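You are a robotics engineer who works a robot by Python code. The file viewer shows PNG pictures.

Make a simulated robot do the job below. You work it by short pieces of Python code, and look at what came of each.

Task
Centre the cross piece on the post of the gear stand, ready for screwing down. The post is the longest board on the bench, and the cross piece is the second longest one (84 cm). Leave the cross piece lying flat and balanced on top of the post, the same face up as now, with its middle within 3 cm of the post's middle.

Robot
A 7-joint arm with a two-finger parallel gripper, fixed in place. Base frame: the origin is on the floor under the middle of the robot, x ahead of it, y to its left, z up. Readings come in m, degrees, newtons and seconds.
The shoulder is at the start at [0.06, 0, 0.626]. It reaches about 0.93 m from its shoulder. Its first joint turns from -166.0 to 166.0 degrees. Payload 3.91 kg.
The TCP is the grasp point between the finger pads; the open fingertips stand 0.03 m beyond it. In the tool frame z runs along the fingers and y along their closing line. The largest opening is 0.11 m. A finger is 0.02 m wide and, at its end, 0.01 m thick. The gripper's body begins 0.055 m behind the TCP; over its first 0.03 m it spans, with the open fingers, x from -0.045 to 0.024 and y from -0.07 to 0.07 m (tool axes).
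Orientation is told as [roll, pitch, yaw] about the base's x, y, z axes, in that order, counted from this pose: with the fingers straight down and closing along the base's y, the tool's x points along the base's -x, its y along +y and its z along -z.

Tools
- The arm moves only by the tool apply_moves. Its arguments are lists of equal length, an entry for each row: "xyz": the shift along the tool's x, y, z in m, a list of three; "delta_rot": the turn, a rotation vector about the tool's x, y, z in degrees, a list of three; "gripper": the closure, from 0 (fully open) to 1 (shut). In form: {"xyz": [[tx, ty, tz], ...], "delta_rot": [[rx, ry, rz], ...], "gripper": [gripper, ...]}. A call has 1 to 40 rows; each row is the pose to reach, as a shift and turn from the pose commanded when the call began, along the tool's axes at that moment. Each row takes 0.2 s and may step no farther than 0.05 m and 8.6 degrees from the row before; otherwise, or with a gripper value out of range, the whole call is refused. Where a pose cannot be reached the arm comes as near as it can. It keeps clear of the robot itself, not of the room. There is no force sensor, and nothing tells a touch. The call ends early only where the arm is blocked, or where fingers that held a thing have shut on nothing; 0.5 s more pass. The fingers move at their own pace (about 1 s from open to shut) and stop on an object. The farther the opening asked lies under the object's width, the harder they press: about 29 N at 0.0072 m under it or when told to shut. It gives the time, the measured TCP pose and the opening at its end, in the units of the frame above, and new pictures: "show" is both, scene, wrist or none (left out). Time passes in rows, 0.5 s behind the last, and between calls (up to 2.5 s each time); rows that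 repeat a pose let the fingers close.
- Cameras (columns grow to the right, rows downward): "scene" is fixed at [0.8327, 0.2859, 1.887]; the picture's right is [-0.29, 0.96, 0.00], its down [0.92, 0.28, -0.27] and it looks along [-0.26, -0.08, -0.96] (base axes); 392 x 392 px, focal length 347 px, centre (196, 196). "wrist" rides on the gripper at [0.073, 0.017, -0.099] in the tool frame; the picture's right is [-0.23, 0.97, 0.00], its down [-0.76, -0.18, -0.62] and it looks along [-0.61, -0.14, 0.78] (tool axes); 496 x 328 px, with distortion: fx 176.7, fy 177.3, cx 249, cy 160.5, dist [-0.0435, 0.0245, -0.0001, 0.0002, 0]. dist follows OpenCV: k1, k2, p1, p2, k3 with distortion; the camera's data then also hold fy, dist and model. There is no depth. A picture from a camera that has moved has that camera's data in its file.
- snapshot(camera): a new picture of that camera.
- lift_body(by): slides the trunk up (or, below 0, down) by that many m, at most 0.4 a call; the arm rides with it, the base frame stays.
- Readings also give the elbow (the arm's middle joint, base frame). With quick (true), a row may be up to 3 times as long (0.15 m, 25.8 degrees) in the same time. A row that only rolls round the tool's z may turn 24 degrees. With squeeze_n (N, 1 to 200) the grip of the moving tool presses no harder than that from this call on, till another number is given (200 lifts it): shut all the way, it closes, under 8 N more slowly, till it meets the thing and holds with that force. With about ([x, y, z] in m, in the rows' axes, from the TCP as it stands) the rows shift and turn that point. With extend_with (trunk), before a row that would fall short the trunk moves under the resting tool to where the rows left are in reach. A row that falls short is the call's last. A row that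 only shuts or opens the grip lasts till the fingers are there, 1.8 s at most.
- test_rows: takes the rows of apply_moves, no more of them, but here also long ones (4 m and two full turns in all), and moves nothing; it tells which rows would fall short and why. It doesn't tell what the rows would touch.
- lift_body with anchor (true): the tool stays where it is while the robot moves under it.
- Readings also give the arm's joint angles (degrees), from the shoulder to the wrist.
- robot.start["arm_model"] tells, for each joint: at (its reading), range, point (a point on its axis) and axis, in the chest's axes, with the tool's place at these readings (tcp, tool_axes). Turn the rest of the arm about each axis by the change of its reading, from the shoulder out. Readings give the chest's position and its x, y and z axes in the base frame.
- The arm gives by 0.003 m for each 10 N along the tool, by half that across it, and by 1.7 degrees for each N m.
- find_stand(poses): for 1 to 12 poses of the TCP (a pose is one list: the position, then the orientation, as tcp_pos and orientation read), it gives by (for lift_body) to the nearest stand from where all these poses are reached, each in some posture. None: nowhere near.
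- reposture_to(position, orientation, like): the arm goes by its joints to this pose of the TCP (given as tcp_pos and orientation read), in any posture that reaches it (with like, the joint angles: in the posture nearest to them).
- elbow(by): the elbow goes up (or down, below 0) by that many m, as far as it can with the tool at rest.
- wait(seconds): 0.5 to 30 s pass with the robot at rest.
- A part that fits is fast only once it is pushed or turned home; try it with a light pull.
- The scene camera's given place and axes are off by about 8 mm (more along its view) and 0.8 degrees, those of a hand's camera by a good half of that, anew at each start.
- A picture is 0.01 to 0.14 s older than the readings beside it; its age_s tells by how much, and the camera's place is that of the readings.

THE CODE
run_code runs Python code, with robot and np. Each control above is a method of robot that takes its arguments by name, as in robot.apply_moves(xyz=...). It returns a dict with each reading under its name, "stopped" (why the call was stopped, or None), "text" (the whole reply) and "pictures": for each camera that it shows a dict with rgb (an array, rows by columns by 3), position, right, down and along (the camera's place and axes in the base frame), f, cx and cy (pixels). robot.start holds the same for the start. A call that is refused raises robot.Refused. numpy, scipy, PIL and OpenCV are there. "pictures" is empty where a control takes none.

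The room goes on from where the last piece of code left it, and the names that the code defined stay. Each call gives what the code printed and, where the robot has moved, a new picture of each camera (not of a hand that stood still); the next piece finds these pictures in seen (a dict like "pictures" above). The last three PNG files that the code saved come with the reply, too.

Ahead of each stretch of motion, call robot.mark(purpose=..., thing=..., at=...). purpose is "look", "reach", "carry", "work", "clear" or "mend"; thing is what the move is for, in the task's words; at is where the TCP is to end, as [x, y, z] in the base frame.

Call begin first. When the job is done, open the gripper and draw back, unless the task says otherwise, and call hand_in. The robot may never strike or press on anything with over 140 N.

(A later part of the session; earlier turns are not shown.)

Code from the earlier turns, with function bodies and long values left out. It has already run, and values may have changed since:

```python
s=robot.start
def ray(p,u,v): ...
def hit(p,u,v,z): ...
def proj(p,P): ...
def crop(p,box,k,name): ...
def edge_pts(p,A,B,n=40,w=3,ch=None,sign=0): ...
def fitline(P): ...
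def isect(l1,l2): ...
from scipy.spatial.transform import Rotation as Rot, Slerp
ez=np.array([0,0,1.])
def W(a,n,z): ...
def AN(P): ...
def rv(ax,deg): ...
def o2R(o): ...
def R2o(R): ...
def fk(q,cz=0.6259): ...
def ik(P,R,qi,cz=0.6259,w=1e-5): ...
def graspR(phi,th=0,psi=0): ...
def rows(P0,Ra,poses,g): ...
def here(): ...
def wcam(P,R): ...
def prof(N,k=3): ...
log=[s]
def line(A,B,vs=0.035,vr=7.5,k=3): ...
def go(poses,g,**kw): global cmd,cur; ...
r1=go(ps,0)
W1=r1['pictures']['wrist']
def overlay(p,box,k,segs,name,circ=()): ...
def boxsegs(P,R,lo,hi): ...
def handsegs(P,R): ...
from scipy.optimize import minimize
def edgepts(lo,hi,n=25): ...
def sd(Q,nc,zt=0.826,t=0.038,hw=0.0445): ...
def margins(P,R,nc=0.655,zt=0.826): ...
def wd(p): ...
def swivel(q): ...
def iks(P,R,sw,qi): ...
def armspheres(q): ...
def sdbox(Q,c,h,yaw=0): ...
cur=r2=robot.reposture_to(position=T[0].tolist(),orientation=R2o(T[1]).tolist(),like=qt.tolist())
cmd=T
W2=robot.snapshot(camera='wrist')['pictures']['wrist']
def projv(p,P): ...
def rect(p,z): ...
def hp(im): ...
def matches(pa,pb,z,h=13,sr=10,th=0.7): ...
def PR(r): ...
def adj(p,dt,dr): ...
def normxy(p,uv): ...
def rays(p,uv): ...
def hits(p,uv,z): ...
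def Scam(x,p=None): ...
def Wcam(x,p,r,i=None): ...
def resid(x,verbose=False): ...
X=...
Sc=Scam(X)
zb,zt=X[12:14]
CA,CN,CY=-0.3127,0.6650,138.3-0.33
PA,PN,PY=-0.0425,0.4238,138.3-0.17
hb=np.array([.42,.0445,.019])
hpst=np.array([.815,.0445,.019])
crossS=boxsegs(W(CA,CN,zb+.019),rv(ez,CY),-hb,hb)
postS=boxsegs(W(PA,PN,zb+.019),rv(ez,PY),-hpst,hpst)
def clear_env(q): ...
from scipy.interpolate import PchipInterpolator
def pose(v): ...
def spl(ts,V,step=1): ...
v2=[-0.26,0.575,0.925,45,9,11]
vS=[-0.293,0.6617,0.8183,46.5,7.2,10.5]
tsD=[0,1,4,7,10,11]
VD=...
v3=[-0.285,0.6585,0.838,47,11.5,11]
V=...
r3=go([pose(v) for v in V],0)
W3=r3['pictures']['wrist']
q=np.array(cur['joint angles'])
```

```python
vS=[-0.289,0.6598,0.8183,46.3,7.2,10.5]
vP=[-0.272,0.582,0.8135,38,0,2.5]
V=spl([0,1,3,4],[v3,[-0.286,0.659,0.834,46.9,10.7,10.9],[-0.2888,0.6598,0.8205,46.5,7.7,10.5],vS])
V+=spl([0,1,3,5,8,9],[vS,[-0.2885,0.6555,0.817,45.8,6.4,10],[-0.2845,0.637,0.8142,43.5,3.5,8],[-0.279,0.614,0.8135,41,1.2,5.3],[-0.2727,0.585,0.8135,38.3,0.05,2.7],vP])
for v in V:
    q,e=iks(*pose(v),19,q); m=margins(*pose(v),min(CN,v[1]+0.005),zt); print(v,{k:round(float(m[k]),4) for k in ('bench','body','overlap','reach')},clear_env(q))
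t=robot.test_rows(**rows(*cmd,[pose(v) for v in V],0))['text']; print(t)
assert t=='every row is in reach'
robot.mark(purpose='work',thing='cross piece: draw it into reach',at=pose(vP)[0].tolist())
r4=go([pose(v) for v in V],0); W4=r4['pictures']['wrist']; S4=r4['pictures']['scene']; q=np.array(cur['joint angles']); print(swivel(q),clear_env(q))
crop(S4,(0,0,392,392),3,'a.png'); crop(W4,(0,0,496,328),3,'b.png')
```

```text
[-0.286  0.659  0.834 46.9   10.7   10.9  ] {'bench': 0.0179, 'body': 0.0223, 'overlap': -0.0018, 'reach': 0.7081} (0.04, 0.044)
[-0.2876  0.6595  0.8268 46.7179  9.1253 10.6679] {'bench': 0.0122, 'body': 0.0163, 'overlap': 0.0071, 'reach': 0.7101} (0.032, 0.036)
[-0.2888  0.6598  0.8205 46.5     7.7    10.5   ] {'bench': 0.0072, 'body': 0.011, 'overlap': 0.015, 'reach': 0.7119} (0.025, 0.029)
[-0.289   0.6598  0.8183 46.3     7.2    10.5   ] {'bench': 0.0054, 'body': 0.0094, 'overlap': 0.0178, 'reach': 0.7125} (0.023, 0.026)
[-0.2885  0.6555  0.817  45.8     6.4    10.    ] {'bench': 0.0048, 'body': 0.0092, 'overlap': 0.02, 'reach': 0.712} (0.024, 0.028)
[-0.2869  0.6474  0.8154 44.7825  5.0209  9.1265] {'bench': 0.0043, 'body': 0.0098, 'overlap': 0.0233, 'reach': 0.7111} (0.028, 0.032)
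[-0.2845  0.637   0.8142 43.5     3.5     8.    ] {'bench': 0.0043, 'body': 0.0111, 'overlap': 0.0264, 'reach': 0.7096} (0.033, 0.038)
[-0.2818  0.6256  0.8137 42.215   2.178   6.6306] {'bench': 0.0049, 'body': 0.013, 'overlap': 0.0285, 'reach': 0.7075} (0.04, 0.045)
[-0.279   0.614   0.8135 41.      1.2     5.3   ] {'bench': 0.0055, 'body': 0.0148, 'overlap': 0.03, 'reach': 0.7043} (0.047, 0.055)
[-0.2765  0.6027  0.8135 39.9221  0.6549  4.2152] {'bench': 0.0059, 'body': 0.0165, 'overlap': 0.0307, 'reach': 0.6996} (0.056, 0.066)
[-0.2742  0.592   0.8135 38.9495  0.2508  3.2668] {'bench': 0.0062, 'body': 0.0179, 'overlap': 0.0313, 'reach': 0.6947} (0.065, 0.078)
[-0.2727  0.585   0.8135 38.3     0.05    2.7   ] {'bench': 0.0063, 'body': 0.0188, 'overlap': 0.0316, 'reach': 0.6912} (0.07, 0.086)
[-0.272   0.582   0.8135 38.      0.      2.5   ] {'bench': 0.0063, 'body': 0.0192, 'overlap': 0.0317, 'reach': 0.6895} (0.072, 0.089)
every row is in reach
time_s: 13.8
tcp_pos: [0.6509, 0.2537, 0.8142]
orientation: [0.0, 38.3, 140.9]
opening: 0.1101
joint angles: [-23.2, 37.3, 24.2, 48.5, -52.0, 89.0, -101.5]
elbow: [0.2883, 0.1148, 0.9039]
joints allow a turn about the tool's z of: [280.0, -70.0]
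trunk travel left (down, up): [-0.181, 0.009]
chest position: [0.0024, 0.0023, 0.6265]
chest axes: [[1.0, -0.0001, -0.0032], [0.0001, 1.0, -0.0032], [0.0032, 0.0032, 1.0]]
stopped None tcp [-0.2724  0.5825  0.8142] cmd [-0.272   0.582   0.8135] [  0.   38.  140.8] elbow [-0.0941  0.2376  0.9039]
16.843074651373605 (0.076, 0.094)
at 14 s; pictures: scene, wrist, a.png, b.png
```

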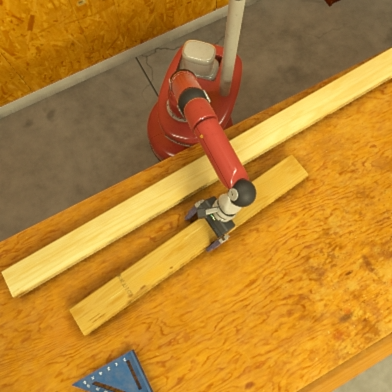

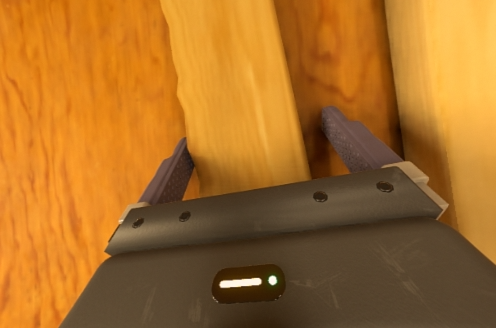

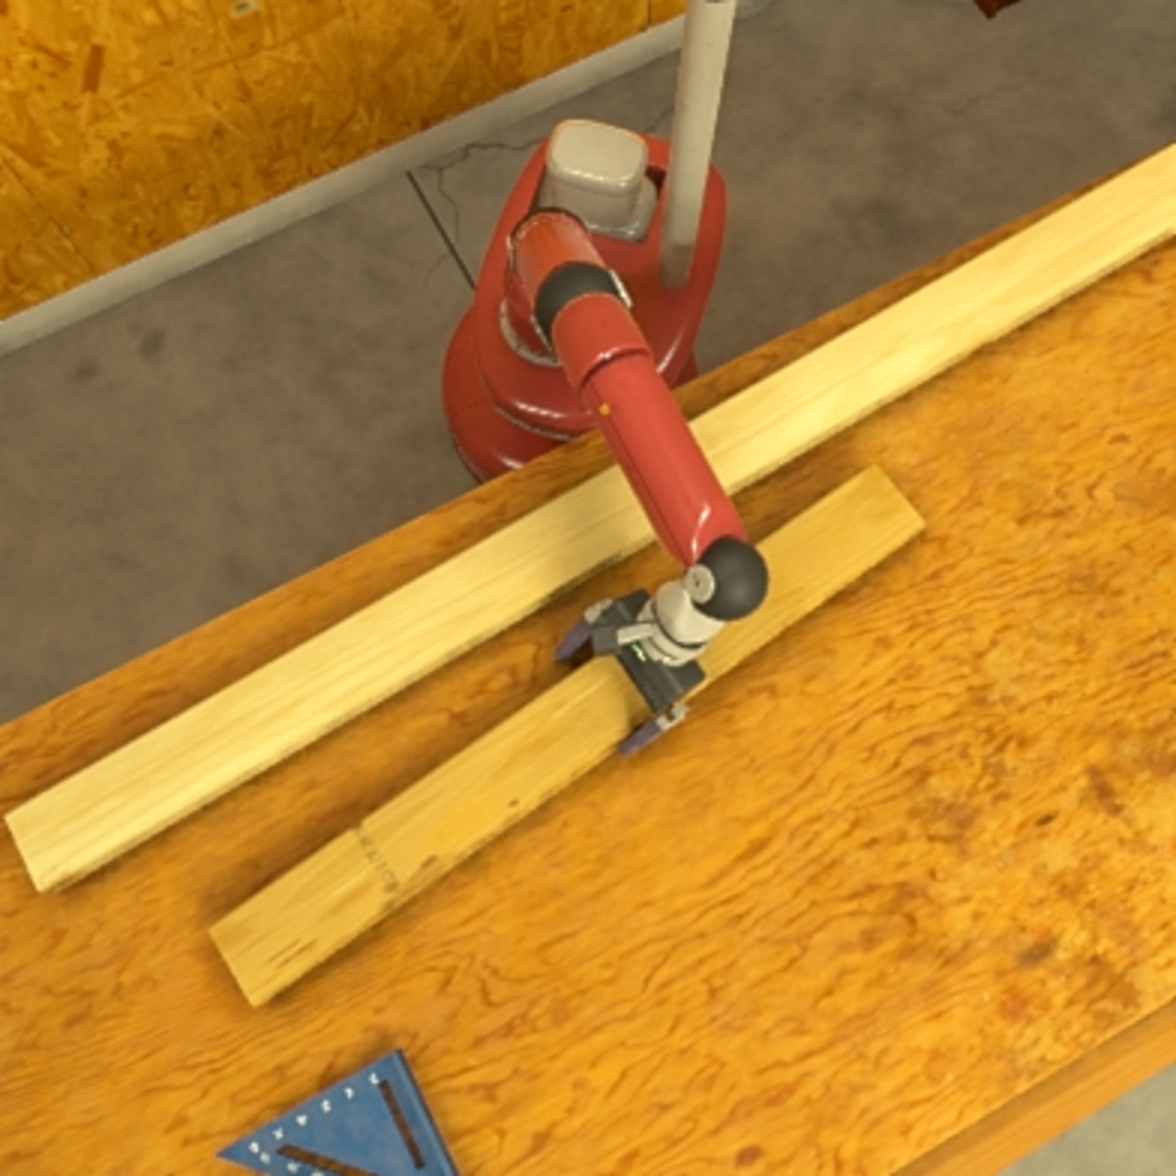

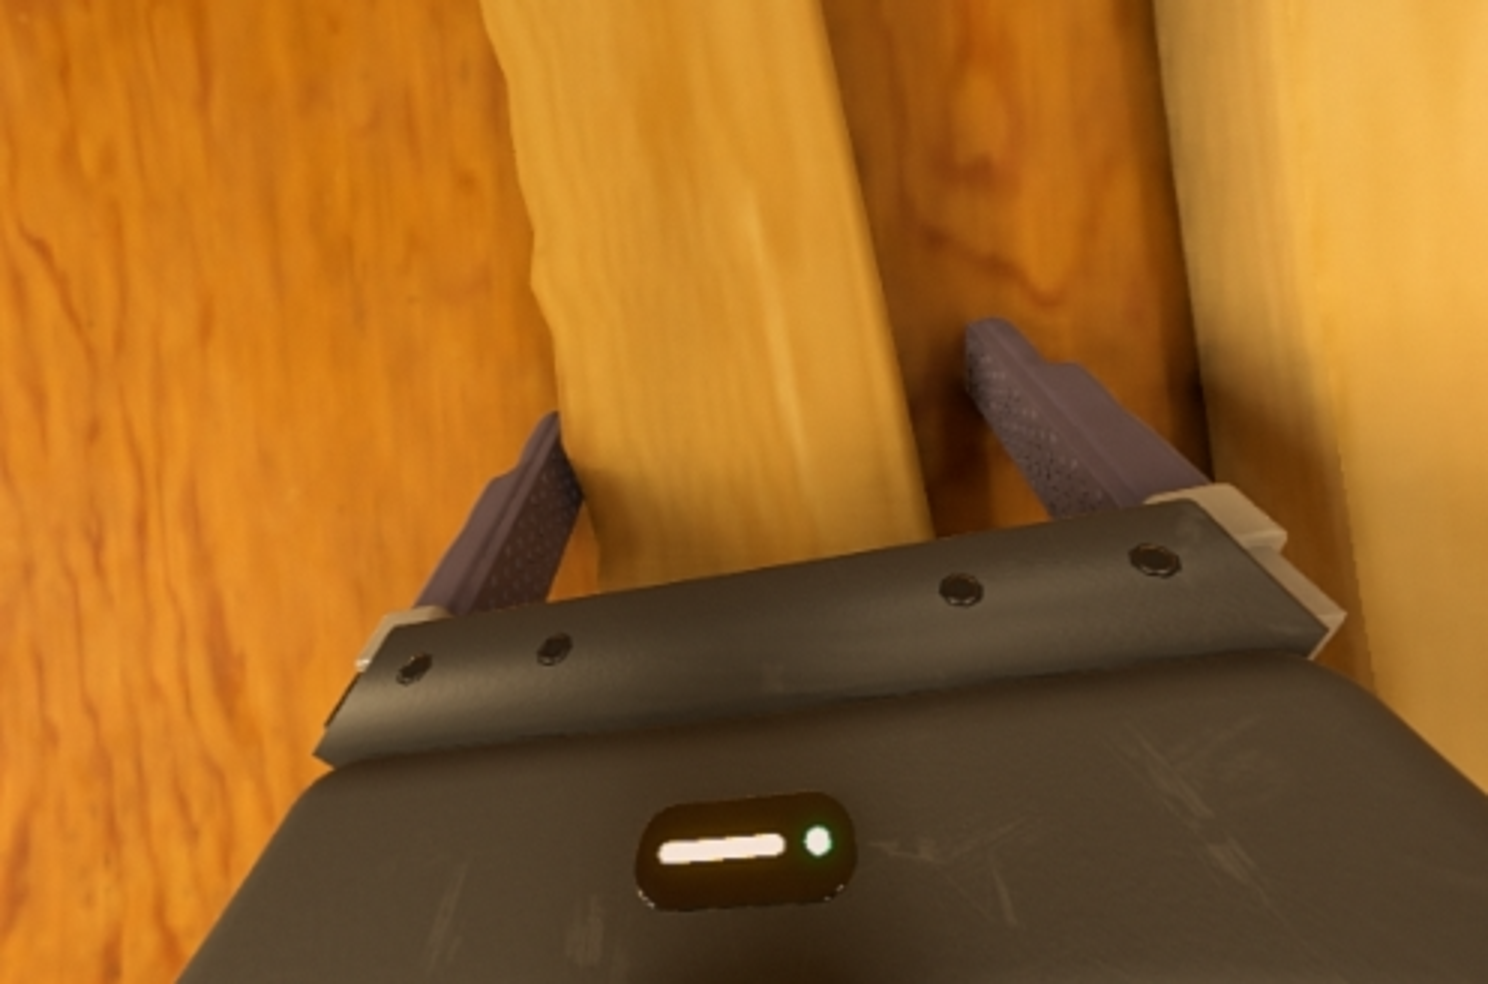

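```python
def corners(p,c0,w=2):
    c0=np.array(c0,float)
    for _ in range(2):
        L=[fitline(edge_pts(p,c0[i],c0[(i+1)%4],n=40,w=w,sign=-1)) for i in range(4)]; c0=np.array([isect(L[i-1],L[i]) for i in range(4)])
    return c0
c4=corners(S4,np.array([(208,930),(253,1008),(926,523),(876,464)])/3); C=AN(hits(Sc,c4,zt)); print(C,C.mean(0))
d=C[2]+C[3]-C[0]-C[1]; psi4=-np.degrees(np.arctan2(d[1],d[0])); print(psi4,np.linalg.norm(d)/2); mid4=C.mean(0)
vG=[mid4[0]+0.0105,mid4[1]-0.001,0.8128,36,0,psi4]; print(vG,wd(pose(vG)))
PG,RG_=pose(vG); bT=RG_.T@(W(mid4[0],mid4[1],zb+.019)-PG); bR=RG_.T@rv(ez,138.3+psi4)
Bp=edgepts(-hb,hb,60)
pole=hits(Sc,[(678/3,275/3)],0.38)[0]; print('pole',pole,AN(pole))
def bstate(q):
    p,r,J,_=fk(q); c=p+r@bT; Rb=r@bR; Q=c+Bp@Rb.T; C_,rr=armspheres(q)
    d=np.abs((C_-c)@Rb)-hb; arm=(np.linalg.norm(np.maximum(d,0),axis=1)+np.minimum(d.max(1),0)-rr).min()
    return dict(c=AN(c).round(3).tolist(),yaw=round(np.degrees(np.arctan2(Rb[1,0],Rb[0,0]))%360-138.3),pitch=round(np.degrees(np.arcsin(Rb[2,0])),1).item(),roll=round(np.degrees(np.arcsin(Rb[2,1])),1).item(),zmin=round(Q[:,2].min(),3).item(),post=round(sdbox(Q,W(PA,PN,zb+.019),hpst,PY).min(),3).item(),arm=round(arm,3).item(),pole=round(np.linalg.norm((Q-pole)[:,:2],axis=1).min()-.03,3).item(),env=clear_env(q))
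vL=[-0.26,0.555,0.90,36,0,8]; vA=[PA,PN-0.0105,0.90,36,0,90]
qL,e=iks(*pose(vL),17,q); qA,e2=iks(*pose(vA),85,np.array([28,55,133,100,-68,92,-135.])); print(qL.round(0),e,wd(pose(vL)),qA.round(0),e2)
for t in np.linspace(0,1,11): print(bstate(qL+t*(qA-qL)))
overlay(Wcam(X,W4,r4),(130,0,476,220),4,boxsegs(W(mid4[0],mid4[1],zb+.019),rv(ez,138.3+psi4),-hb,hb)+postS+handsegs(*here())[24:],'a.png')
```

```text
[[-0.7313  0.581   0.8154]
 [-0.7256  0.6711  0.8154]
 [ 0.1134  0.6163  0.8154]
 [ 0.1072  0.5263  0.8154]] [-0.3091  0.5987  0.8154]
3.7335418208045996 0.8405255171110069
[np.float64(-0.29859635037802434), np.float64(0.5976647174252988), 0.8128, 36, 0, np.float64(3.7335418208045996)] 0.7099701742687072
pole [-0.0993  0.1582  0.38  ] [0.2242 0.0122 0.38  ]
[ -25.   36.   23.   36.  -49.   97. -115.] 1.265694455391246e-12 0.7091885272000209 [  25.   53.  136.   98.  -68.   95. -134.] 1.2700594422990162e-09
{'c': [-0.27, 0.557, 0.884], 'yaw': 8, 'pitch': 0.0, 'roll': -0.0, 'zmin': 0.865, 'post': 0.049, 'arm': 0.084, 'pole': 0.42, 'env': (0.111, 0.104)}
{'c': [-0.254, 0.569, 0.835], 'yaw': 15, 'pitch': 5.9, 'roll': 4.6, 'zmin': 0.769, 'post': 0.025, 'arm': 0.081, 'pole': 0.385, 'env': (0.096, 0.099)}
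{'c': [-0.231, 0.575, 0.796], 'yaw': 22, 'pitch': 11.6, 'roll': 7.3, 'zmin': 0.687, 'post': 0.003, 'arm': 0.079, 'pole': 0.346, 'env': (0.084, 0.096)}
{'c': [-0.204, 0.575, 0.77], 'yaw': 30, 'pitch': 16.6, 'roll': 8.1, 'zmin': 0.626, 'post': -0.01, 'arm': 0.077, 'pole': 0.306, 'env': (0.076, 0.095)}
{'c': [-0.174, 0.571, 0.757], 'yaw': 39, 'pitch': 20.3, 'roll': 7.2, 'zmin': 0.588, 'post': -0.019, 'arm': 0.074, 'pole': 0.267, 'env': (0.073, 0.095)}
{'c': [-0.143, 0.561, 0.756], 'yaw': 48, 'pitch': 22.2, 'roll': 5.0, 'zmin': 0.576, 'post': -0.016, 'arm': 0.071, 'pole': 0.234, 'env': (0.075, 0.096)}
{'c': [-0.115, 0.546, 0.767], 'yaw': 58, 'pitch': 21.9, 'roll': 2.3, 'zmin': 0.592, 'post': -0.019, 'arm': 0.068, 'pole': 0.205, 'env': (0.085, 0.102)}
{'c': [-0.09, 0.525, 0.788], 'yaw': 68, 'pitch': 19.3, 'roll': -0.2, 'zmin': 0.632, 'post': -0.019, 'arm': 0.065, 'pole': 0.168, 'env': (0.101, 0.112)}
{'c': [-0.069, 0.498, 0.817], 'yaw': 76, 'pitch': 14.5, 'roll': -1.7, 'zmin': 0.692, 'post': -0.01, 'arm': 0.062, 'pole': 0.151, 'env': (0.126, 0.128)}
{'c': [-0.054, 0.464, 0.85], 'yaw': 84, 'pitch': 7.9, 'roll': -1.8, 'zmin': 0.772, 'post': 0.013, 'arm': 0.058, 'pole': 0.161, 'env': (0.157, 0.15)}
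{'c': [-0.042, 0.424, 0.884], 'yaw': 90, 'pitch': 0.0, 'roll': -0.0, 'zmin': 0.865, 'post': 0.049, 'arm': 0.054, 'pole': 0.192, 'env': (0.195, 0.171)}
at 14 s; pictures: a.png
```

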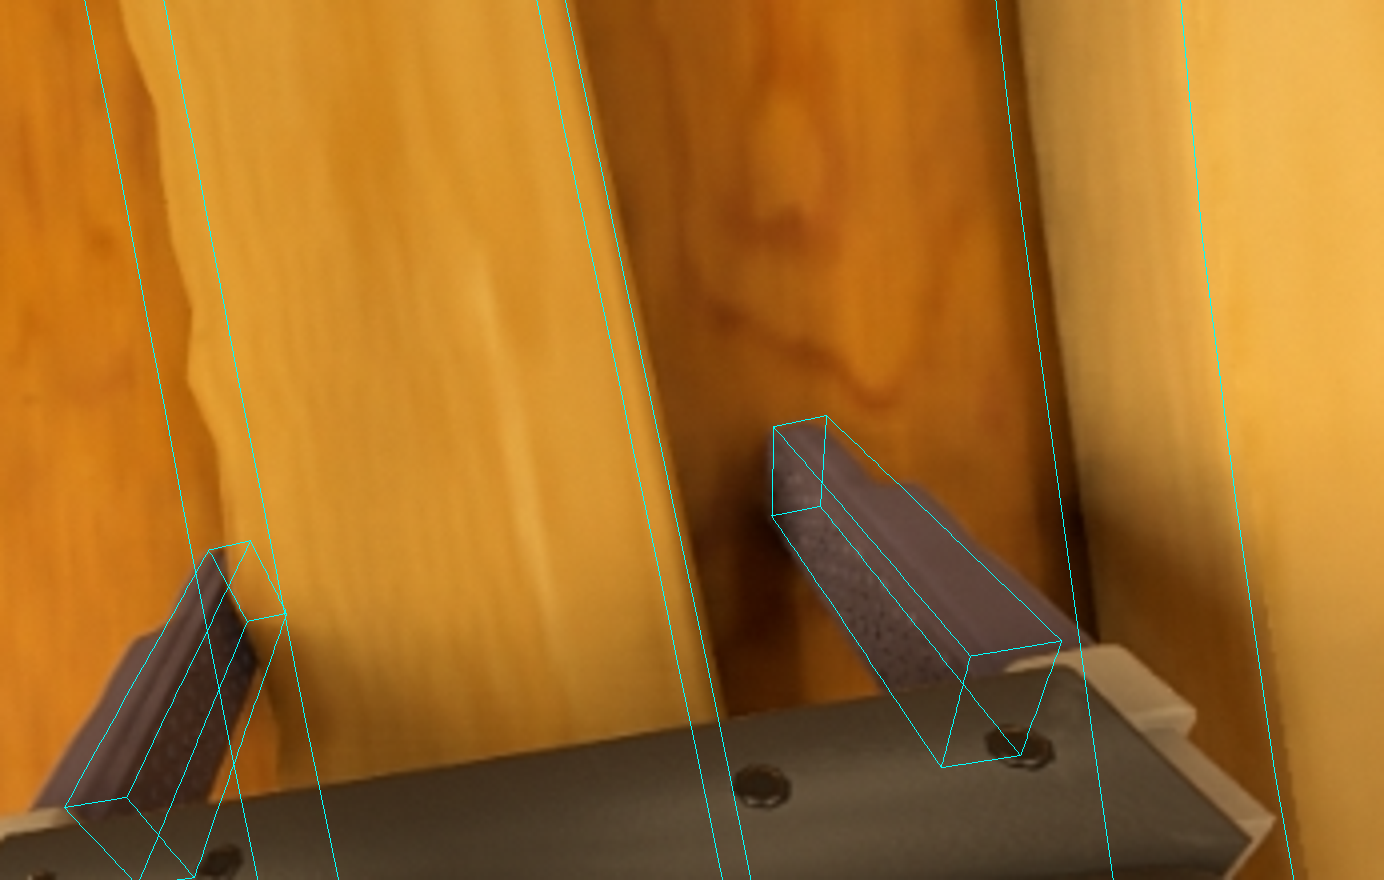

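```python
vG=[mid4[0]+0.0115,0.5962,0.8125,38,0,psi4]; print(wd(pose(vG)),margins(*pose(vG),0.5965,zt))
V=spl([0,1,3,4],[vP,[-0.2745,0.586,0.8133,38,0,2.8],[-0.294,0.5955,0.8126,38,0,3.65],vG])+[np.array(vG)]
robot.mark(purpose='reach',thing='cross piece, at its middle',at=pose(vG)[0].tolist())
r5=go([pose(v) for v in V],[0,0,0,0,1]); W5=r5['pictures']['wrist']; S5=r5['pictures']['scene']
def measure(p,c0,z):
    c=corners(p,c0); C=AN(hits(Sc,c,z)); d=C[2]+C[3]-C[0]-C[1]; ps=-np.degrees(np.arctan2(d[1],d[0])); print('mid',C.mean(0),'yaw',round(ps,2),'len',round(np.linalg.norm(d)/2,4)); return c,C.mean(0),ps
c5,mid5,psi5=measure(S5,c4,zt)
crop(W5,(0,0,496,328),3,'b.png')
```

```text
0.7045003258676719 {'bench': np.float64(0.005257548203841167), 'near': np.float64(0.008967455370385333), 'far': np.float64(0.009097669877482494), 'body': np.float64(0.01820638589926162), 'overlap': np.float64(0.03274245179615887), 'reach': np.float64(0.7045003258676719), 'fa': np.float64(-0.3045822051081908), 'fn': np.float64(0.6517728383076331)}
time_s: 15.9
tcp_pos: [0.6775, 0.2459, 0.8139]
orientation: [0.3, 38.1, 142.1]
opening: 0.0889
joint angles: [-23.1, 42.0, 23.7, 39.9, -52.6, 89.7, -107.0]
elbow: [0.3083, 0.123, 0.882]
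joints allow a turn about the tool's z of: [290.0, -60.0]
trunk travel left (down, up): [-0.181, 0.009]
chest position: [0.002, 0.0019, 0.6266]
chest axes: [[1.0, -0.0001, -0.0025], [0.0001, 1.0, -0.0025], [0.0025, 0.0025, 1.0]]
stopped None tcp [-0.2975  0.5944  0.8139] cmd [-0.2976  0.5962  0.8125] [  0.      38.     142.0335] elbow [-0.1036  0.257   0.882 ]
mid [-0.3091  0.5988  0.8154] yaw 3.74 len 0.8406
at 16 s; pictures: scene, wrist, b.png
```

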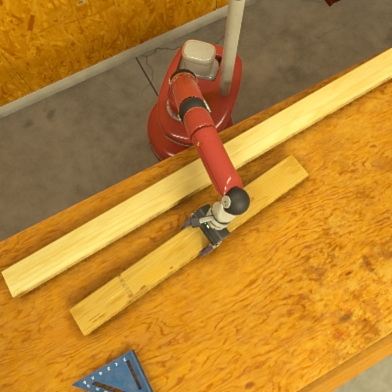

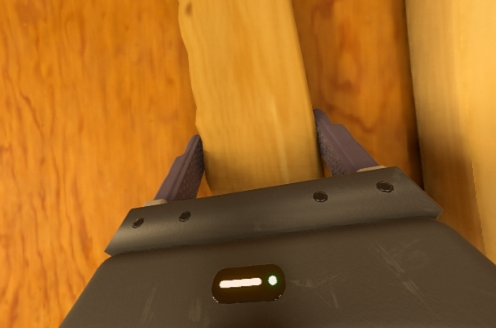

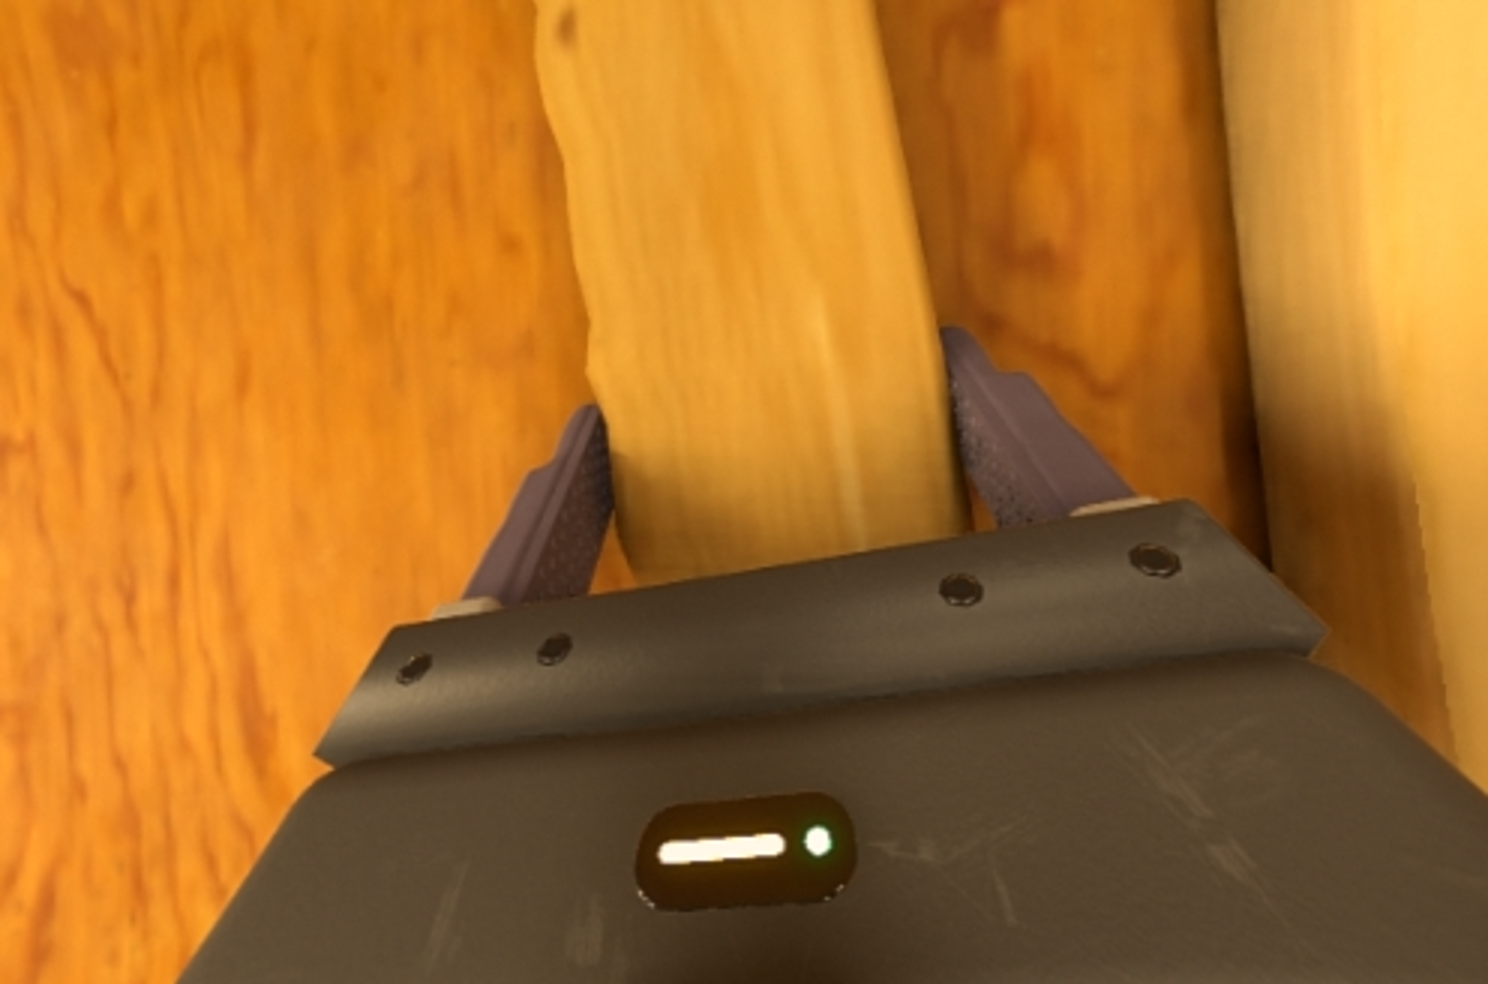

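```python
vL=[-0.258,0.568,0.885,38,0,psi4]
ps=line(cmd,pose(vL),vs=0.018); print(len(ps),np.round([wd(p) for p in ps],3))
t=robot.test_rows(**rows(*cmd,ps,1))['text']; assert t=='every row is in reach',t
robot.mark(purpose='carry',thing='cross piece',at=W(PA,PN-0.0115,0.852).tolist())
r6=go(ps,1); W6=r6['pictures']['wrist']; S6=r6['pictures']['scene']
q=np.array(cur['joint angles']); print(swivel(q))
PG,RG_=PR(r5); bT=RG_.T@(W(mid5[0],mid5[1],zb+.019)-PG); bR=RG_.T@rv(ez,138.3+psi5)
def predcorn(r):
    P,R=PR(r); c=P+R@bT; Rb=R@bR; return c+np.array([(-.42,.0445,.019),(-.42,-.0445,.019),(.42,-.0445,.019),(.42,.0445,.019)])@Rb.T
pcn=projv(Sc,predcorn(r6))[0]; c6=corners(S6,pcn,3); print(c6-pcn,AN(predcorn(r6)))
crop(W6,(0,0,496,328),3,'b.png')
```

```text
7 [0.705 0.705 0.706 0.708 0.71  0.712 0.712]
time_s: 18.3
tcp_pos: [0.6319, 0.2517, 0.886]
orientation: [0.0, 37.9, 142.0]
opening: 0.0889
joint angles: [-27.0, 38.2, 23.1, 33.4, -52.5, 98.7, -111.2]
elbow: [0.283, 0.1302, 0.9005]
joints allow a turn about the tool's z of: [290.0, -60.0]
trunk travel left (down, up): [-0.181, 0.009]
chest position: [0.0021, 0.0013, 0.6256]
chest axes: [[1.0, 0.0, -0.0039], [0.0, 1.0, -0.0033], [0.0039, 0.0033, 1.0]]
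stopped None tcp [-0.2596  0.5684  0.886 ] cmd [-0.258  0.568  0.885] [  0.      38.     142.0335] elbow [-0.0799  0.2456  0.9005]
17.67058389972974
[[-0.0358 -0.7702]
 [ 0.1067 -0.236 ]
 [ 0.4752  0.549 ]
 [-0.1065 -0.123 ]] [[-0.6932  0.5564  0.886 ]
 [-0.6873  0.6452  0.8863]
 [ 0.1508  0.5892  0.8893]
 [ 0.1449  0.5004  0.8889]]
at 18 s; pictures: scene, wrist, b.png
```

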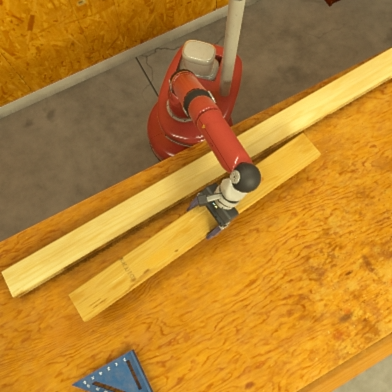

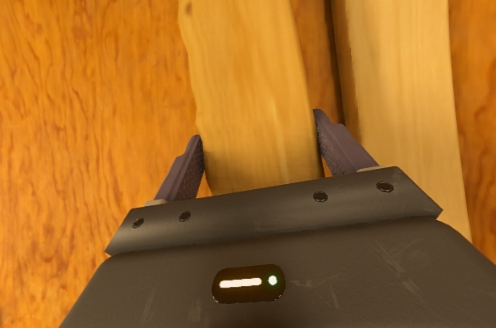

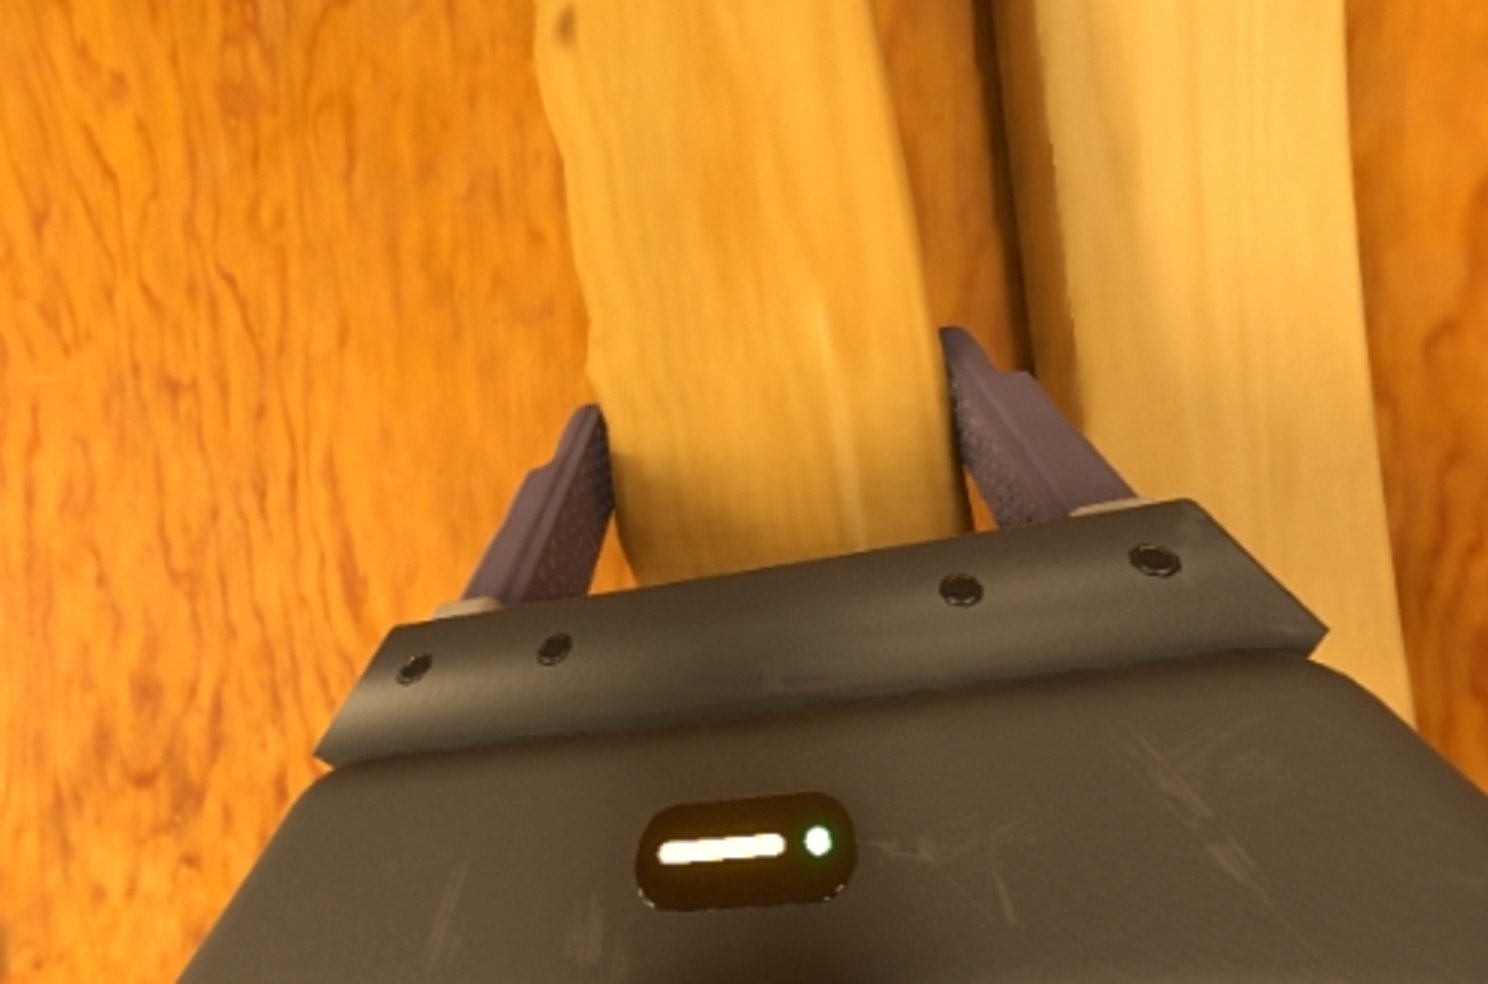

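```python
def jac(q):
    p,r,J,A_=fk(q); return p,r,np.vstack([np.cross(A_,p-J).T,A_.T]),J,A_
def follow(q,A,B,wt=np.ones(7),N=60,we=0):
    q=np.array(q,float); out=[]; dp=(B[0]-A[0])/N; dr=Rot.from_matrix(B[1]@A[1].T).as_rotvec()/N
    for i in range(N):
        p,r,Jm,J,A_=jac(q); Je=np.cross(A_,J[3]-J).T*[1,1,1,0,0,0,0]; Wi=np.linalg.inv(np.diag(wt)+we*Je.T@Je)
        q=q+np.degrees(Wi@Jm.T@np.linalg.solve(Jm@Wi@Jm.T,np.r_[dp,dr])); out.append(q)
    return out
for a_,b_ in [(s,r1),(r2,r3),(r3,r4),(r4,r5),(r5,r6)]:
    qq=follow(a_['joint angles'],PR(a_),PR(b_))[-1]; print(qq.round(1),b_['joint angles'],round(swivel(qq),1),round(swivel(np.array(b_['joint angles'])),1))
q6=np.array(r6['joint angles']); vA=[PA,PN-0.0115,0.885,38,0,90]
for vM in ([-0.16,0.49,0.885,38,0,35],[-0.11,0.46,0.885,38,0,52],[-0.08,0.44,0.885,38,0,60]):
    Q=follow(q6,cmd,pose(vM)); print(vM,Q[-1].round(0),round(swivel(Q[-1])),bstate(Q[-1]))
    for sw in (-20,0,40,60,75,90,105):
        qm,e=iks(*pose(vM),sw,Q[-1]); b=bstate(qm); Q2=follow(qm,pose(vM),pose(vA))
        print('   ',sw,qm.round(0),round(e,4),'elbow z',fk(qm)[2][3][2].round(3),b['arm'],b['env'],'->',Q2[-1].round(0),round(swivel(Q2[-1])),min(bstate(x)['arm'] for x in Q2[5::6]))
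```

```text
[-142.2  -15.7  -66.2   68.9   -8.1   94.6  -18.2] [-139.3, -13.0, -67.3, 68.2, -4.3, 94.8, -20.8] 29.7 24.7
[ -26.5   42.9   24.1   39.6  -61.    75.8 -100.8] [-27.2, 43.4, 23.2, 38.4, -60.4, 76.3, -101.3] 18.6 18.1
[ -23.    37.6   24.8   48.2  -52.5   89.3 -101.4] [-23.2, 37.3, 24.2, 48.5, -52.0, 89.0, -101.5] 17.3 16.8
[ -23.    41.8   23.9   40.3  -52.7   89.9 -106.8] [-23.1, 42.0, 23.7, 39.9, -52.6, 89.7, -107.0] 18.2 18.1
[ -27.    39.    23.8   32.3  -53.1   98.9 -111.6] [-27.0, 38.2, 23.1, 33.4, -52.5, 98.7, -111.2] 18.5 17.7
[-0.16, 0.49, 0.885, 38, 0, 35] [ -12.    6.   32.   82.  -34.   69. -124.] 5 {'c': [-0.168, 0.494, 0.872], 'yaw': 35, 'pitch': 0.1, 'roll': -0.4, 'zmin': 0.852, 'post': 0.037, 'arm': 0.108, 'pole': 0.188, 'env': (0.186, 0.215)}
    -20 [ -99.   15.  -73.   82.   -9.   63. -141.] 0.0 elbow z 0.986 0.101 (0.18, 0.207) -> [-120.  -31.  -48.  103.  -39.   64. -153.] 42 -0.013
    0 [ -41.    6.   -0.   82.  -29.   67. -127.] 0.0 elbow z 0.994 0.108 (0.182, 0.212) -> [ -49.  -15.   -7.  103.    3.   54. -187.] 3 -0.009
    40 [  22.   27.   93.   82.  -64.   87. -108.] 0.0 elbow z 0.96 0.104 (0.173, 0.195) -> [  39.   45.  133.  103.  -59.   80. -138.] 68 0.036
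    60 [  18.   39.  105.   82.  -78.  100. -104.] 0.0 elbow z 0.922 0.094 (0.157, 0.167) -> [  27.   54.  136.  103.  -70.   92. -132.] 85 0.061
    75 [  14.   48.  114.   82.  -89.  110. -103.] 0.0 elbow z 0.886 0.083 (0.136, 0.133) -> [  19.   61.  140.  103.  -77.  102. -129.] 98 0.051
    90 [  11.   54.  119.   82.  -96.  115. -103.] 0.0122 elbow z 0.861 0.076 (0.117, 0.102) -> [  14.   65.  143.  103.  -81.  108. -129.] 107 0.044
    105 [  11.   57.  122.   83.  -98.  115. -104.] 0.0373 elbow z 0.848 0.075 (0.109, 0.092) -> [  13.   68.  145.  102.  -82.  108. -130.] 112 0.041
[-0.11, 0.46, 0.885, 38, 0, 52] [  -9.   -5.   31.   93.  -19.   59. -144.] -4 {'c': [-0.115, 0.466, 0.871], 'yaw': 52, 'pitch': -0.1, 'roll': -0.4, 'zmin': 0.851, 'post': 0.036, 'arm': 0.094, 'pole': 0.116, 'env': (0.188, 0.224)}
    -20 [  41.  -14.   69.   92.   -0.   57. -158.] 0.0 elbow z 0.993 0.055 (0.185, 0.22) -> [   8.  -19.   34.  103.   27.   58. -208.] -19 -0.008
    0 [ -43.   -3.    0.   92.  -23.   60. -141.] 0.0 elbow z 1.002 0.102 (0.185, 0.221) -> [ -52.  -15.   -9.  103.    2.   54. -186.] 4 -0.009
    40 [  38.   27.  112.   92.  -59.   79. -117.] 0.0 elbow z 0.967 0.103 (0.184, 0.211) -> [  41.   44.  132.  103.  -57.   78. -140.] 65 0.032
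    60 [-152.  -39.  -63.   92.  -72.   93. -111.] 0.0 elbow z 0.926 0.094 (0.178, 0.189) -> [-150.  -53.  -45.  103.  -67.   89. -133.] 81 0.059
    75 [-160.  -48.  -57.   92.  -82.  104. -109.] 0.0 elbow z 0.89 0.084 (0.162, 0.157) -> [-159.  -59.  -41.  103.  -75.   99. -130.] 94 0.054
    90 [  13.   57.  129.   92.  -92.  115. -108.] 0.0001 elbow z 0.851 0.069 (0.128, 0.101) -> [  12.   65.  144.  103.  -82.  110. -128.] 108 0.042
    105 [  13.   60.  131.   93.  -94.  115. -109.] 0.0251 elbow z 0.837 0.068 (0.12, 0.09) -> [  11.   68.  145.  103.  -83.  110. -129.] 112 0.04
[-0.08, 0.44, 0.885, 38, 0, 60] [ -12.  -10.   28.   97.  -11.   56. -154.] -8 {'c': [-0.083, 0.446, 0.871], 'yaw': 60, 'pitch': -0.2, 'roll': -0.5, 'zmin': 0.85, 'post': 0.036, 'arm': 0.051, 'pole': 0.08, 'env': (0.193, 0.224)}
    -20 [  22.  -16.   52.   97.    3.   56. -166.] 0.0 elbow z 0.993 0.023 (0.189, 0.221) -> [   2.  -18.   30.  103.   24.   57. -205.] -16 -0.01
    0 [ -45.   -8.    0.   97.  -19.   58. -147.] 0.0 elbow z 1.002 0.068 (0.189, 0.222) -> [ -54.  -15.  -10.  103.    1.   54. -186.] 5 -0.009
    40 [-135.  -28.  -59.   97.  -56.   77. -121.] 0.0 elbow z 0.967 0.102 (0.189, 0.218) -> [-137.  -42.  -48.  103.  -55.   76. -141.] 62 0.026
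    60 [-149.  -40.  -57.   97.  -69.   91. -114.] 0.0 elbow z 0.927 0.093 (0.187, 0.199) -> [-149.  -52.  -45.  103.  -66.   88. -134.] 79 0.057
    75 [-157.  -49.  -53.   97.  -78.  102. -111.] 0.0 elbow z 0.891 0.084 (0.174, 0.168) -> [-158.  -58.  -42.  103.  -74.   98. -130.] 93 0.055
    90 [-164.  -56.  -48.   97.  -86.  111. -109.] 0.0056 elbow z 0.857 0.072 (0.149, 0.119) -> [-165.  -64.  -37.  103.  -80.  107. -129.] 105 0.046
    105 [-164.  -59.  -45.   99.  -88.  113. -110.] 0.0285 elbow z 0.84 0.069 (0.142, 0.108) -> [-166.  -67.  -35.  104.  -81.  109. -129.] 111 0.041
at 18 s; pictures: none, as the robot has not moved
```

```python
z6=fk(q6)[2][3][2]; P6=fk(q6)[:2]
for sw in (35,45,50,55,60,65):
    qm,e=iks(*P6,sw,q6); b=bstate(qm); Q2=follow(qm,cmd,pose(vA),N=120)
    print(sw,qm.round(0),round(e,4),'dz',(fk(qm)[2][3][2]-z6).round(3),b['arm'],b['env'],'->',Q2[-1].round(0),[round(swivel(x)) for x in Q2[19::20]],min(bstate(x)['arm'] for x in Q2[5::6]),max(x[5] for x in Q2).round(0))
qm,e=iks(*P6,58,q6); Q2=follow(qm,cmd,pose(vA),N=120)
for x in Q2[11::12]: print(x.round(0),bstate(x))
overlay(Scam(X,S6),(130,0,300,160),6,[(pole*[1,1,0]+[0,0,.38],pole*[1,1,0]+[0,0,1.0])],'a.png',[(pole*[1,1,0]+[0,0,z],.025) for z in (.38,.6,.87)])
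```

```text
35 [ -21.   41.   45.   33.  -69.  103. -109.] 0.0 dz -0.007 0.083 (0.088, 0.079) -> [   6.  -19.   32.  103.   27.   58. -207.] [29, 21, 8, -12, -17, -18] -0.008 102.0
45 [ -18.   43.   56.   33.  -78.  106. -108.] 0.0 dz -0.013 0.081 (0.083, 0.072) -> [  48.   39.  133.  103.  -51.   73. -143.] [39, 34, 30, 38, 48, 57] 0.018 105.0
50 [ -17.   44.   62.   33.  -83.  108. -107.] 0.0 dz -0.017 0.08 (0.08, 0.068) -> [  42.   44.  133.  103.  -57.   78. -139.] [45, 41, 41, 48, 57, 65] 0.035 107.0
55 [ -16.   45.   67.   33.  -87.  109. -107.] 0.0 dz -0.02 0.078 (0.077, 0.064) -> [  36.   48.  135.  103.  -62.   84. -136.] [51, 49, 51, 57, 65, 73] 0.049 109.0
60 [ -16.   47.   72.   33.  -92.  110. -107.] 0.0 dz -0.024 0.077 (0.073, 0.06) -> [  32.   51.  136.  103.  -66.   89. -134.] [57, 56, 59, 65, 72, 80] 0.06 110.0
65 [ -15.   48.   78.   33.  -97.  112. -107.] 0.0 dz -0.028 0.075 (0.07, 0.055) -> [  27.   55.  138.  103.  -70.   94. -132.] [63, 63, 67, 72, 79, 86] 0.06 112.0
[  -4.   41.   78.   52.  -83.  106. -104.] {'c': [-0.248, 0.553, 0.872], 'yaw': 12, 'pitch': 0.1, 'roll': -0.4, 'zmin': 0.852, 'post': 0.038, 'arm': 0.087, 'pole': 0.384, 'env': (0.112, 0.11)}
[   5.   38.   85.   63.  -79.  101. -104.] {'c': [-0.225, 0.539, 0.872], 'yaw': 21, 'pitch': 0.1, 'roll': -0.4, 'zmin': 0.852, 'post': 0.037, 'arm': 0.092, 'pole': 0.313, 'env': (0.136, 0.146)}
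[  13.   36.   92.   72.  -75.   96. -107.] {'c': [-0.202, 0.525, 0.872], 'yaw': 30, 'pitch': 0.0, 'roll': -0.3, 'zmin': 0.853, 'post': 0.037, 'arm': 0.095, 'pole': 0.249, 'env': (0.153, 0.166)}
[  20.   36.  100.   79.  -73.   93. -110.] {'c': [-0.179, 0.51, 0.872], 'yaw': 38, 'pitch': -0.0, 'roll': -0.3, 'zmin': 0.853, 'post': 0.037, 'arm': 0.096, 'pole': 0.197, 'env': (0.165, 0.179)}
[  26.   36.  108.   85.  -71.   90. -114.] {'c': [-0.156, 0.495, 0.872], 'yaw': 47, 'pitch': -0.0, 'roll': -0.3, 'zmin': 0.853, 'post': 0.037, 'arm': 0.095, 'pole': 0.162, 'env': (0.175, 0.188)}
[  30.   39.  116.   90.  -70.   89. -118.] {'c': [-0.132, 0.48, 0.872], 'yaw': 55, 'pitch': -0.1, 'roll': -0.3, 'zmin': 0.852, 'post': 0.037, 'arm': 0.092, 'pole': 0.138, 'env': (0.181, 0.193)}
[  33.   41.  122.   94.  -69.   88. -122.] {'c': [-0.109, 0.465, 0.873], 'yaw': 64, 'pitch': -0.1, 'roll': -0.3, 'zmin': 0.852, 'post': 0.038, 'arm': 0.087, 'pole': 0.114, 'env': (0.188, 0.197)}
[  34.   44.  127.   98.  -68.   87. -126.] {'c': [-0.086, 0.449, 0.873], 'yaw': 73, 'pitch': -0.2, 'roll': -0.3, 'zmin': 0.852, 'post': 0.038, 'arm': 0.081, 'pole': 0.12, 'env': (0.194, 0.199)}
[  34.   47.  132.  101.  -66.   87. -130.] {'c': [-0.062, 0.433, 0.873], 'yaw': 81, 'pitch': -0.2, 'roll': -0.3, 'zmin': 0.852, 'post': 0.038, 'arm': 0.073, 'pole': 0.149, 'env': (0.2, 0.2)}
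[  33.   50.  135.  103.  -64.   87. -135.] {'c': [-0.039, 0.417, 0.873], 'yaw': 90, 'pitch': -0.2, 'roll': -0.3, 'zmin': 0.852, 'post': 0.038, 'arm': 0.056, 'pole': 0.188, 'env': (0.205, 0.199)}
at 18 s; pictures: a.png
```

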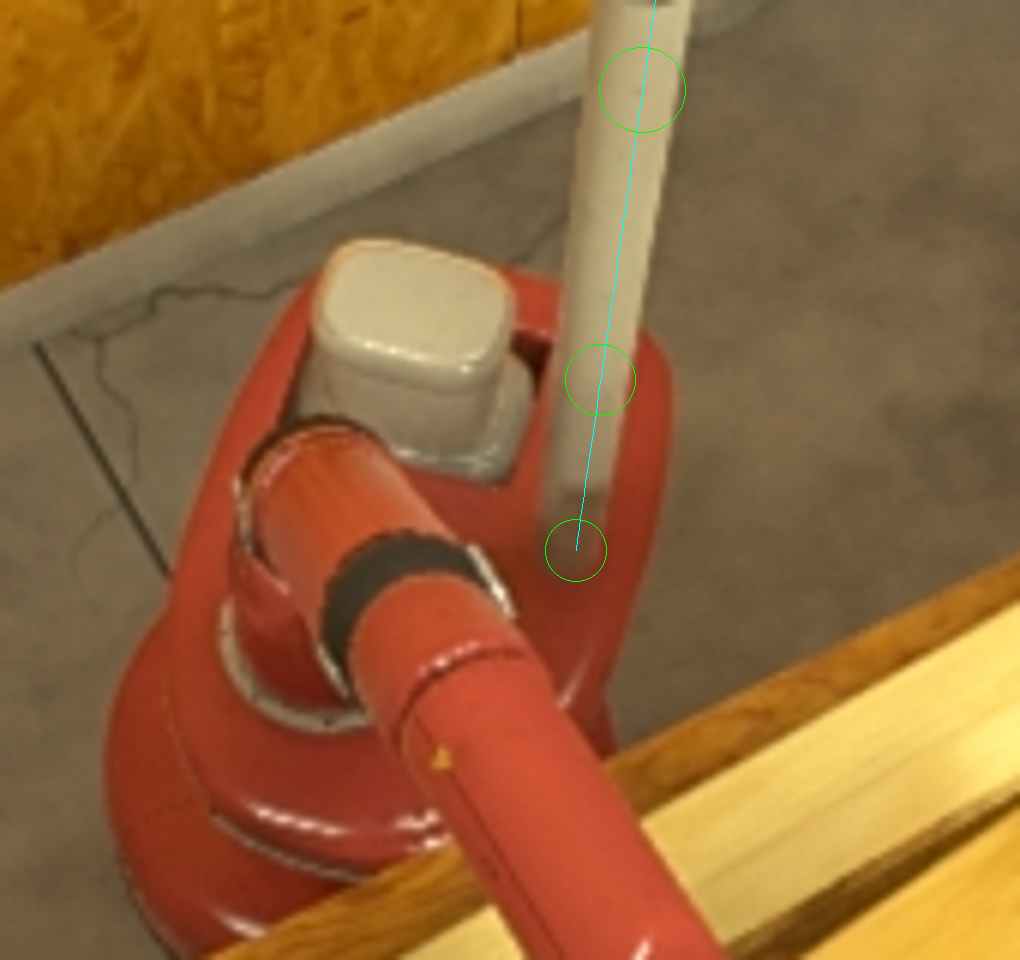

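```python
print([(z,(projv(Sc,np.array([0.061,0,z]))[0]*3).round(0).tolist()) for z in (.36,.40,.43,.46,.5)])
robot.mark(purpose='carry',thing='cross piece: elbow aside for its near end',at=W(PA,PN-0.0115,0.852).tolist())
cur=r7=robot.elbow(by=-0.028); log.append(cur); print(cur['text'],cur['stopped'])
q7=np.array(cur['joint angles']); print(swivel(q7),AN(cur['tcp_pos']),bstate(q7))
pole=hits(Sc,[(678/3,275/3)],0.46)[0]; print(AN(pole))
def sim(V,q):
    A=cmd; out=[]
    for v in V:
        q=follow(q,A,pose(v),N=12)[-1]; A=pose(v); out.append(q)
    return out
vM=[-0.155,0.505,0.885,38,0,52]; vA=[PA,PN-0.0115,0.878,38,0,90]
f=PchipInterpolator([0,.52,1],np.array([vL,vM,vA],float)); V=[f(t) for t in prof(22,5)]
for x in sim(V,q7)[1::2]: print(x.round(0),round(swivel(x)),bstate(x))
print(robot.test_rows(**rows(*cmd,[pose(v) for v in V],1))['text'])
```

```text
[(0.36, [556.0, 342.0]), (0.4, [555.0, 329.0]), (0.43, [555.0, 320.0]), (0.46, [554.0, 310.0]), (0.5, [553.0, 296.0])]
time_s: 20.0
tcp_pos: [0.6322, 0.2521, 0.8856]
orientation: [0.1, 37.9, 142.0]
opening: 0.0889
joint angles: [-15.2, 46.9, 73.3, 34.1, -92.5, 110.6, -106.9]
elbow: [0.3217, 0.1073, 0.8752]
trunk travel left (down, up): [-0.181, 0.009]
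chest position: [0.0025, 0.0019, 0.6261]
chest axes: [[1.0, 0.0, -0.0044], [0.0, 1.0, -0.0034], [0.0044, 0.0034, 1.0]] None
60.63565033508414 [-0.2595  0.5689  0.8856] {'c': [-0.27, 0.569, 0.871], 'yaw': 4, 'pitch': 0.2, 'roll': -0.4, 'zmin': 0.85, 'post': 0.046, 'arm': 0.077, 'pole': 0.46, 'env': (0.073, 0.059)}
[0.192  0.0503 0.46  ]
[ -11.   45.   76.   41.  -90.  109. -106.] 60 {'c': [-0.264, 0.566, 0.871], 'yaw': 7, 'pitch': 0.2, 'roll': -0.4, 'zmin': 0.85, 'post': 0.037, 'arm': 0.081, 'pole': 0.392, 'env': (0.086, 0.074)}
[  -4.   43.   81.   52.  -86.  106. -106.] 59 {'c': [-0.249, 0.56, 0.871], 'yaw': 15, 'pitch': 0.2, 'roll': -0.4, 'zmin': 0.85, 'post': 0.036, 'arm': 0.086, 'pole': 0.332, 'env': (0.107, 0.103)}
[   5.   41.   89.   63.  -82.  100. -108.] 59 {'c': [-0.226, 0.549, 0.871], 'yaw': 25, 'pitch': 0.2, 'roll': -0.4, 'zmin': 0.85, 'post': 0.036, 'arm': 0.089, 'pole': 0.255, 'env': (0.129, 0.136)}
[  13.   40.   96.   72.  -79.   96. -111.] 59 {'c': [-0.202, 0.537, 0.871], 'yaw': 36, 'pitch': 0.1, 'roll': -0.4, 'zmin': 0.85, 'post': 0.036, 'arm': 0.091, 'pole': 0.19, 'env': (0.146, 0.155)}
[  20.   40.  104.   79.  -76.   92. -115.] 61 {'c': [-0.177, 0.523, 0.871], 'yaw': 46, 'pitch': 0.1, 'roll': -0.4, 'zmin': 0.851, 'post': 0.036, 'arm': 0.09, 'pole': 0.147, 'env': (0.158, 0.167)}
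[  25.   42.  112.   85.  -74.   90. -120.] 64 {'c': [-0.151, 0.507, 0.871], 'yaw': 55, 'pitch': 0.1, 'roll': -0.4, 'zmin': 0.851, 'post': 0.036, 'arm': 0.087, 'pole': 0.121, 'env': (0.167, 0.175)}
[  28.   44.  119.   91.  -73.   89. -124.] 68 {'c': [-0.124, 0.488, 0.87], 'yaw': 64, 'pitch': 0.1, 'roll': -0.4, 'zmin': 0.85, 'post': 0.035, 'arm': 0.082, 'pole': 0.093, 'env': (0.175, 0.18)}
[  31.   47.  125.   96.  -71.   88. -128.] 72 {'c': [-0.097, 0.467, 0.869], 'yaw': 73, 'pitch': 0.0, 'roll': -0.4, 'zmin': 0.849, 'post': 0.034, 'arm': 0.077, 'pole': 0.098, 'env': (0.181, 0.183)}
[  32.   49.  131.  100.  -69.   88. -131.] 76 {'c': [-0.068, 0.444, 0.866], 'yaw': 82, 'pitch': 0.0, 'roll': -0.4, 'zmin': 0.847, 'post': 0.032, 'arm': 0.069, 'pole': 0.127, 'env': (0.188, 0.186)}
[  32.   51.  134.  103.  -67.   88. -133.] 78 {'c': [-0.048, 0.427, 0.865], 'yaw': 88, 'pitch': 0.0, 'roll': -0.4, 'zmin': 0.845, 'post': 0.03, 'arm': 0.059, 'pole': 0.15, 'env': (0.193, 0.188)}
[  32.   52.  135.  104.  -66.   88. -134.] 79 {'c': [-0.039, 0.419, 0.864], 'yaw': 90, 'pitch': 0.0, 'roll': -0.4, 'zmin': 0.845, 'post': 0.029, 'arm': 0.055, 'pole': 0.157, 'env': (0.196, 0.189)}
every row is in reach
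at 20 s; pictures: scene, wrist
```

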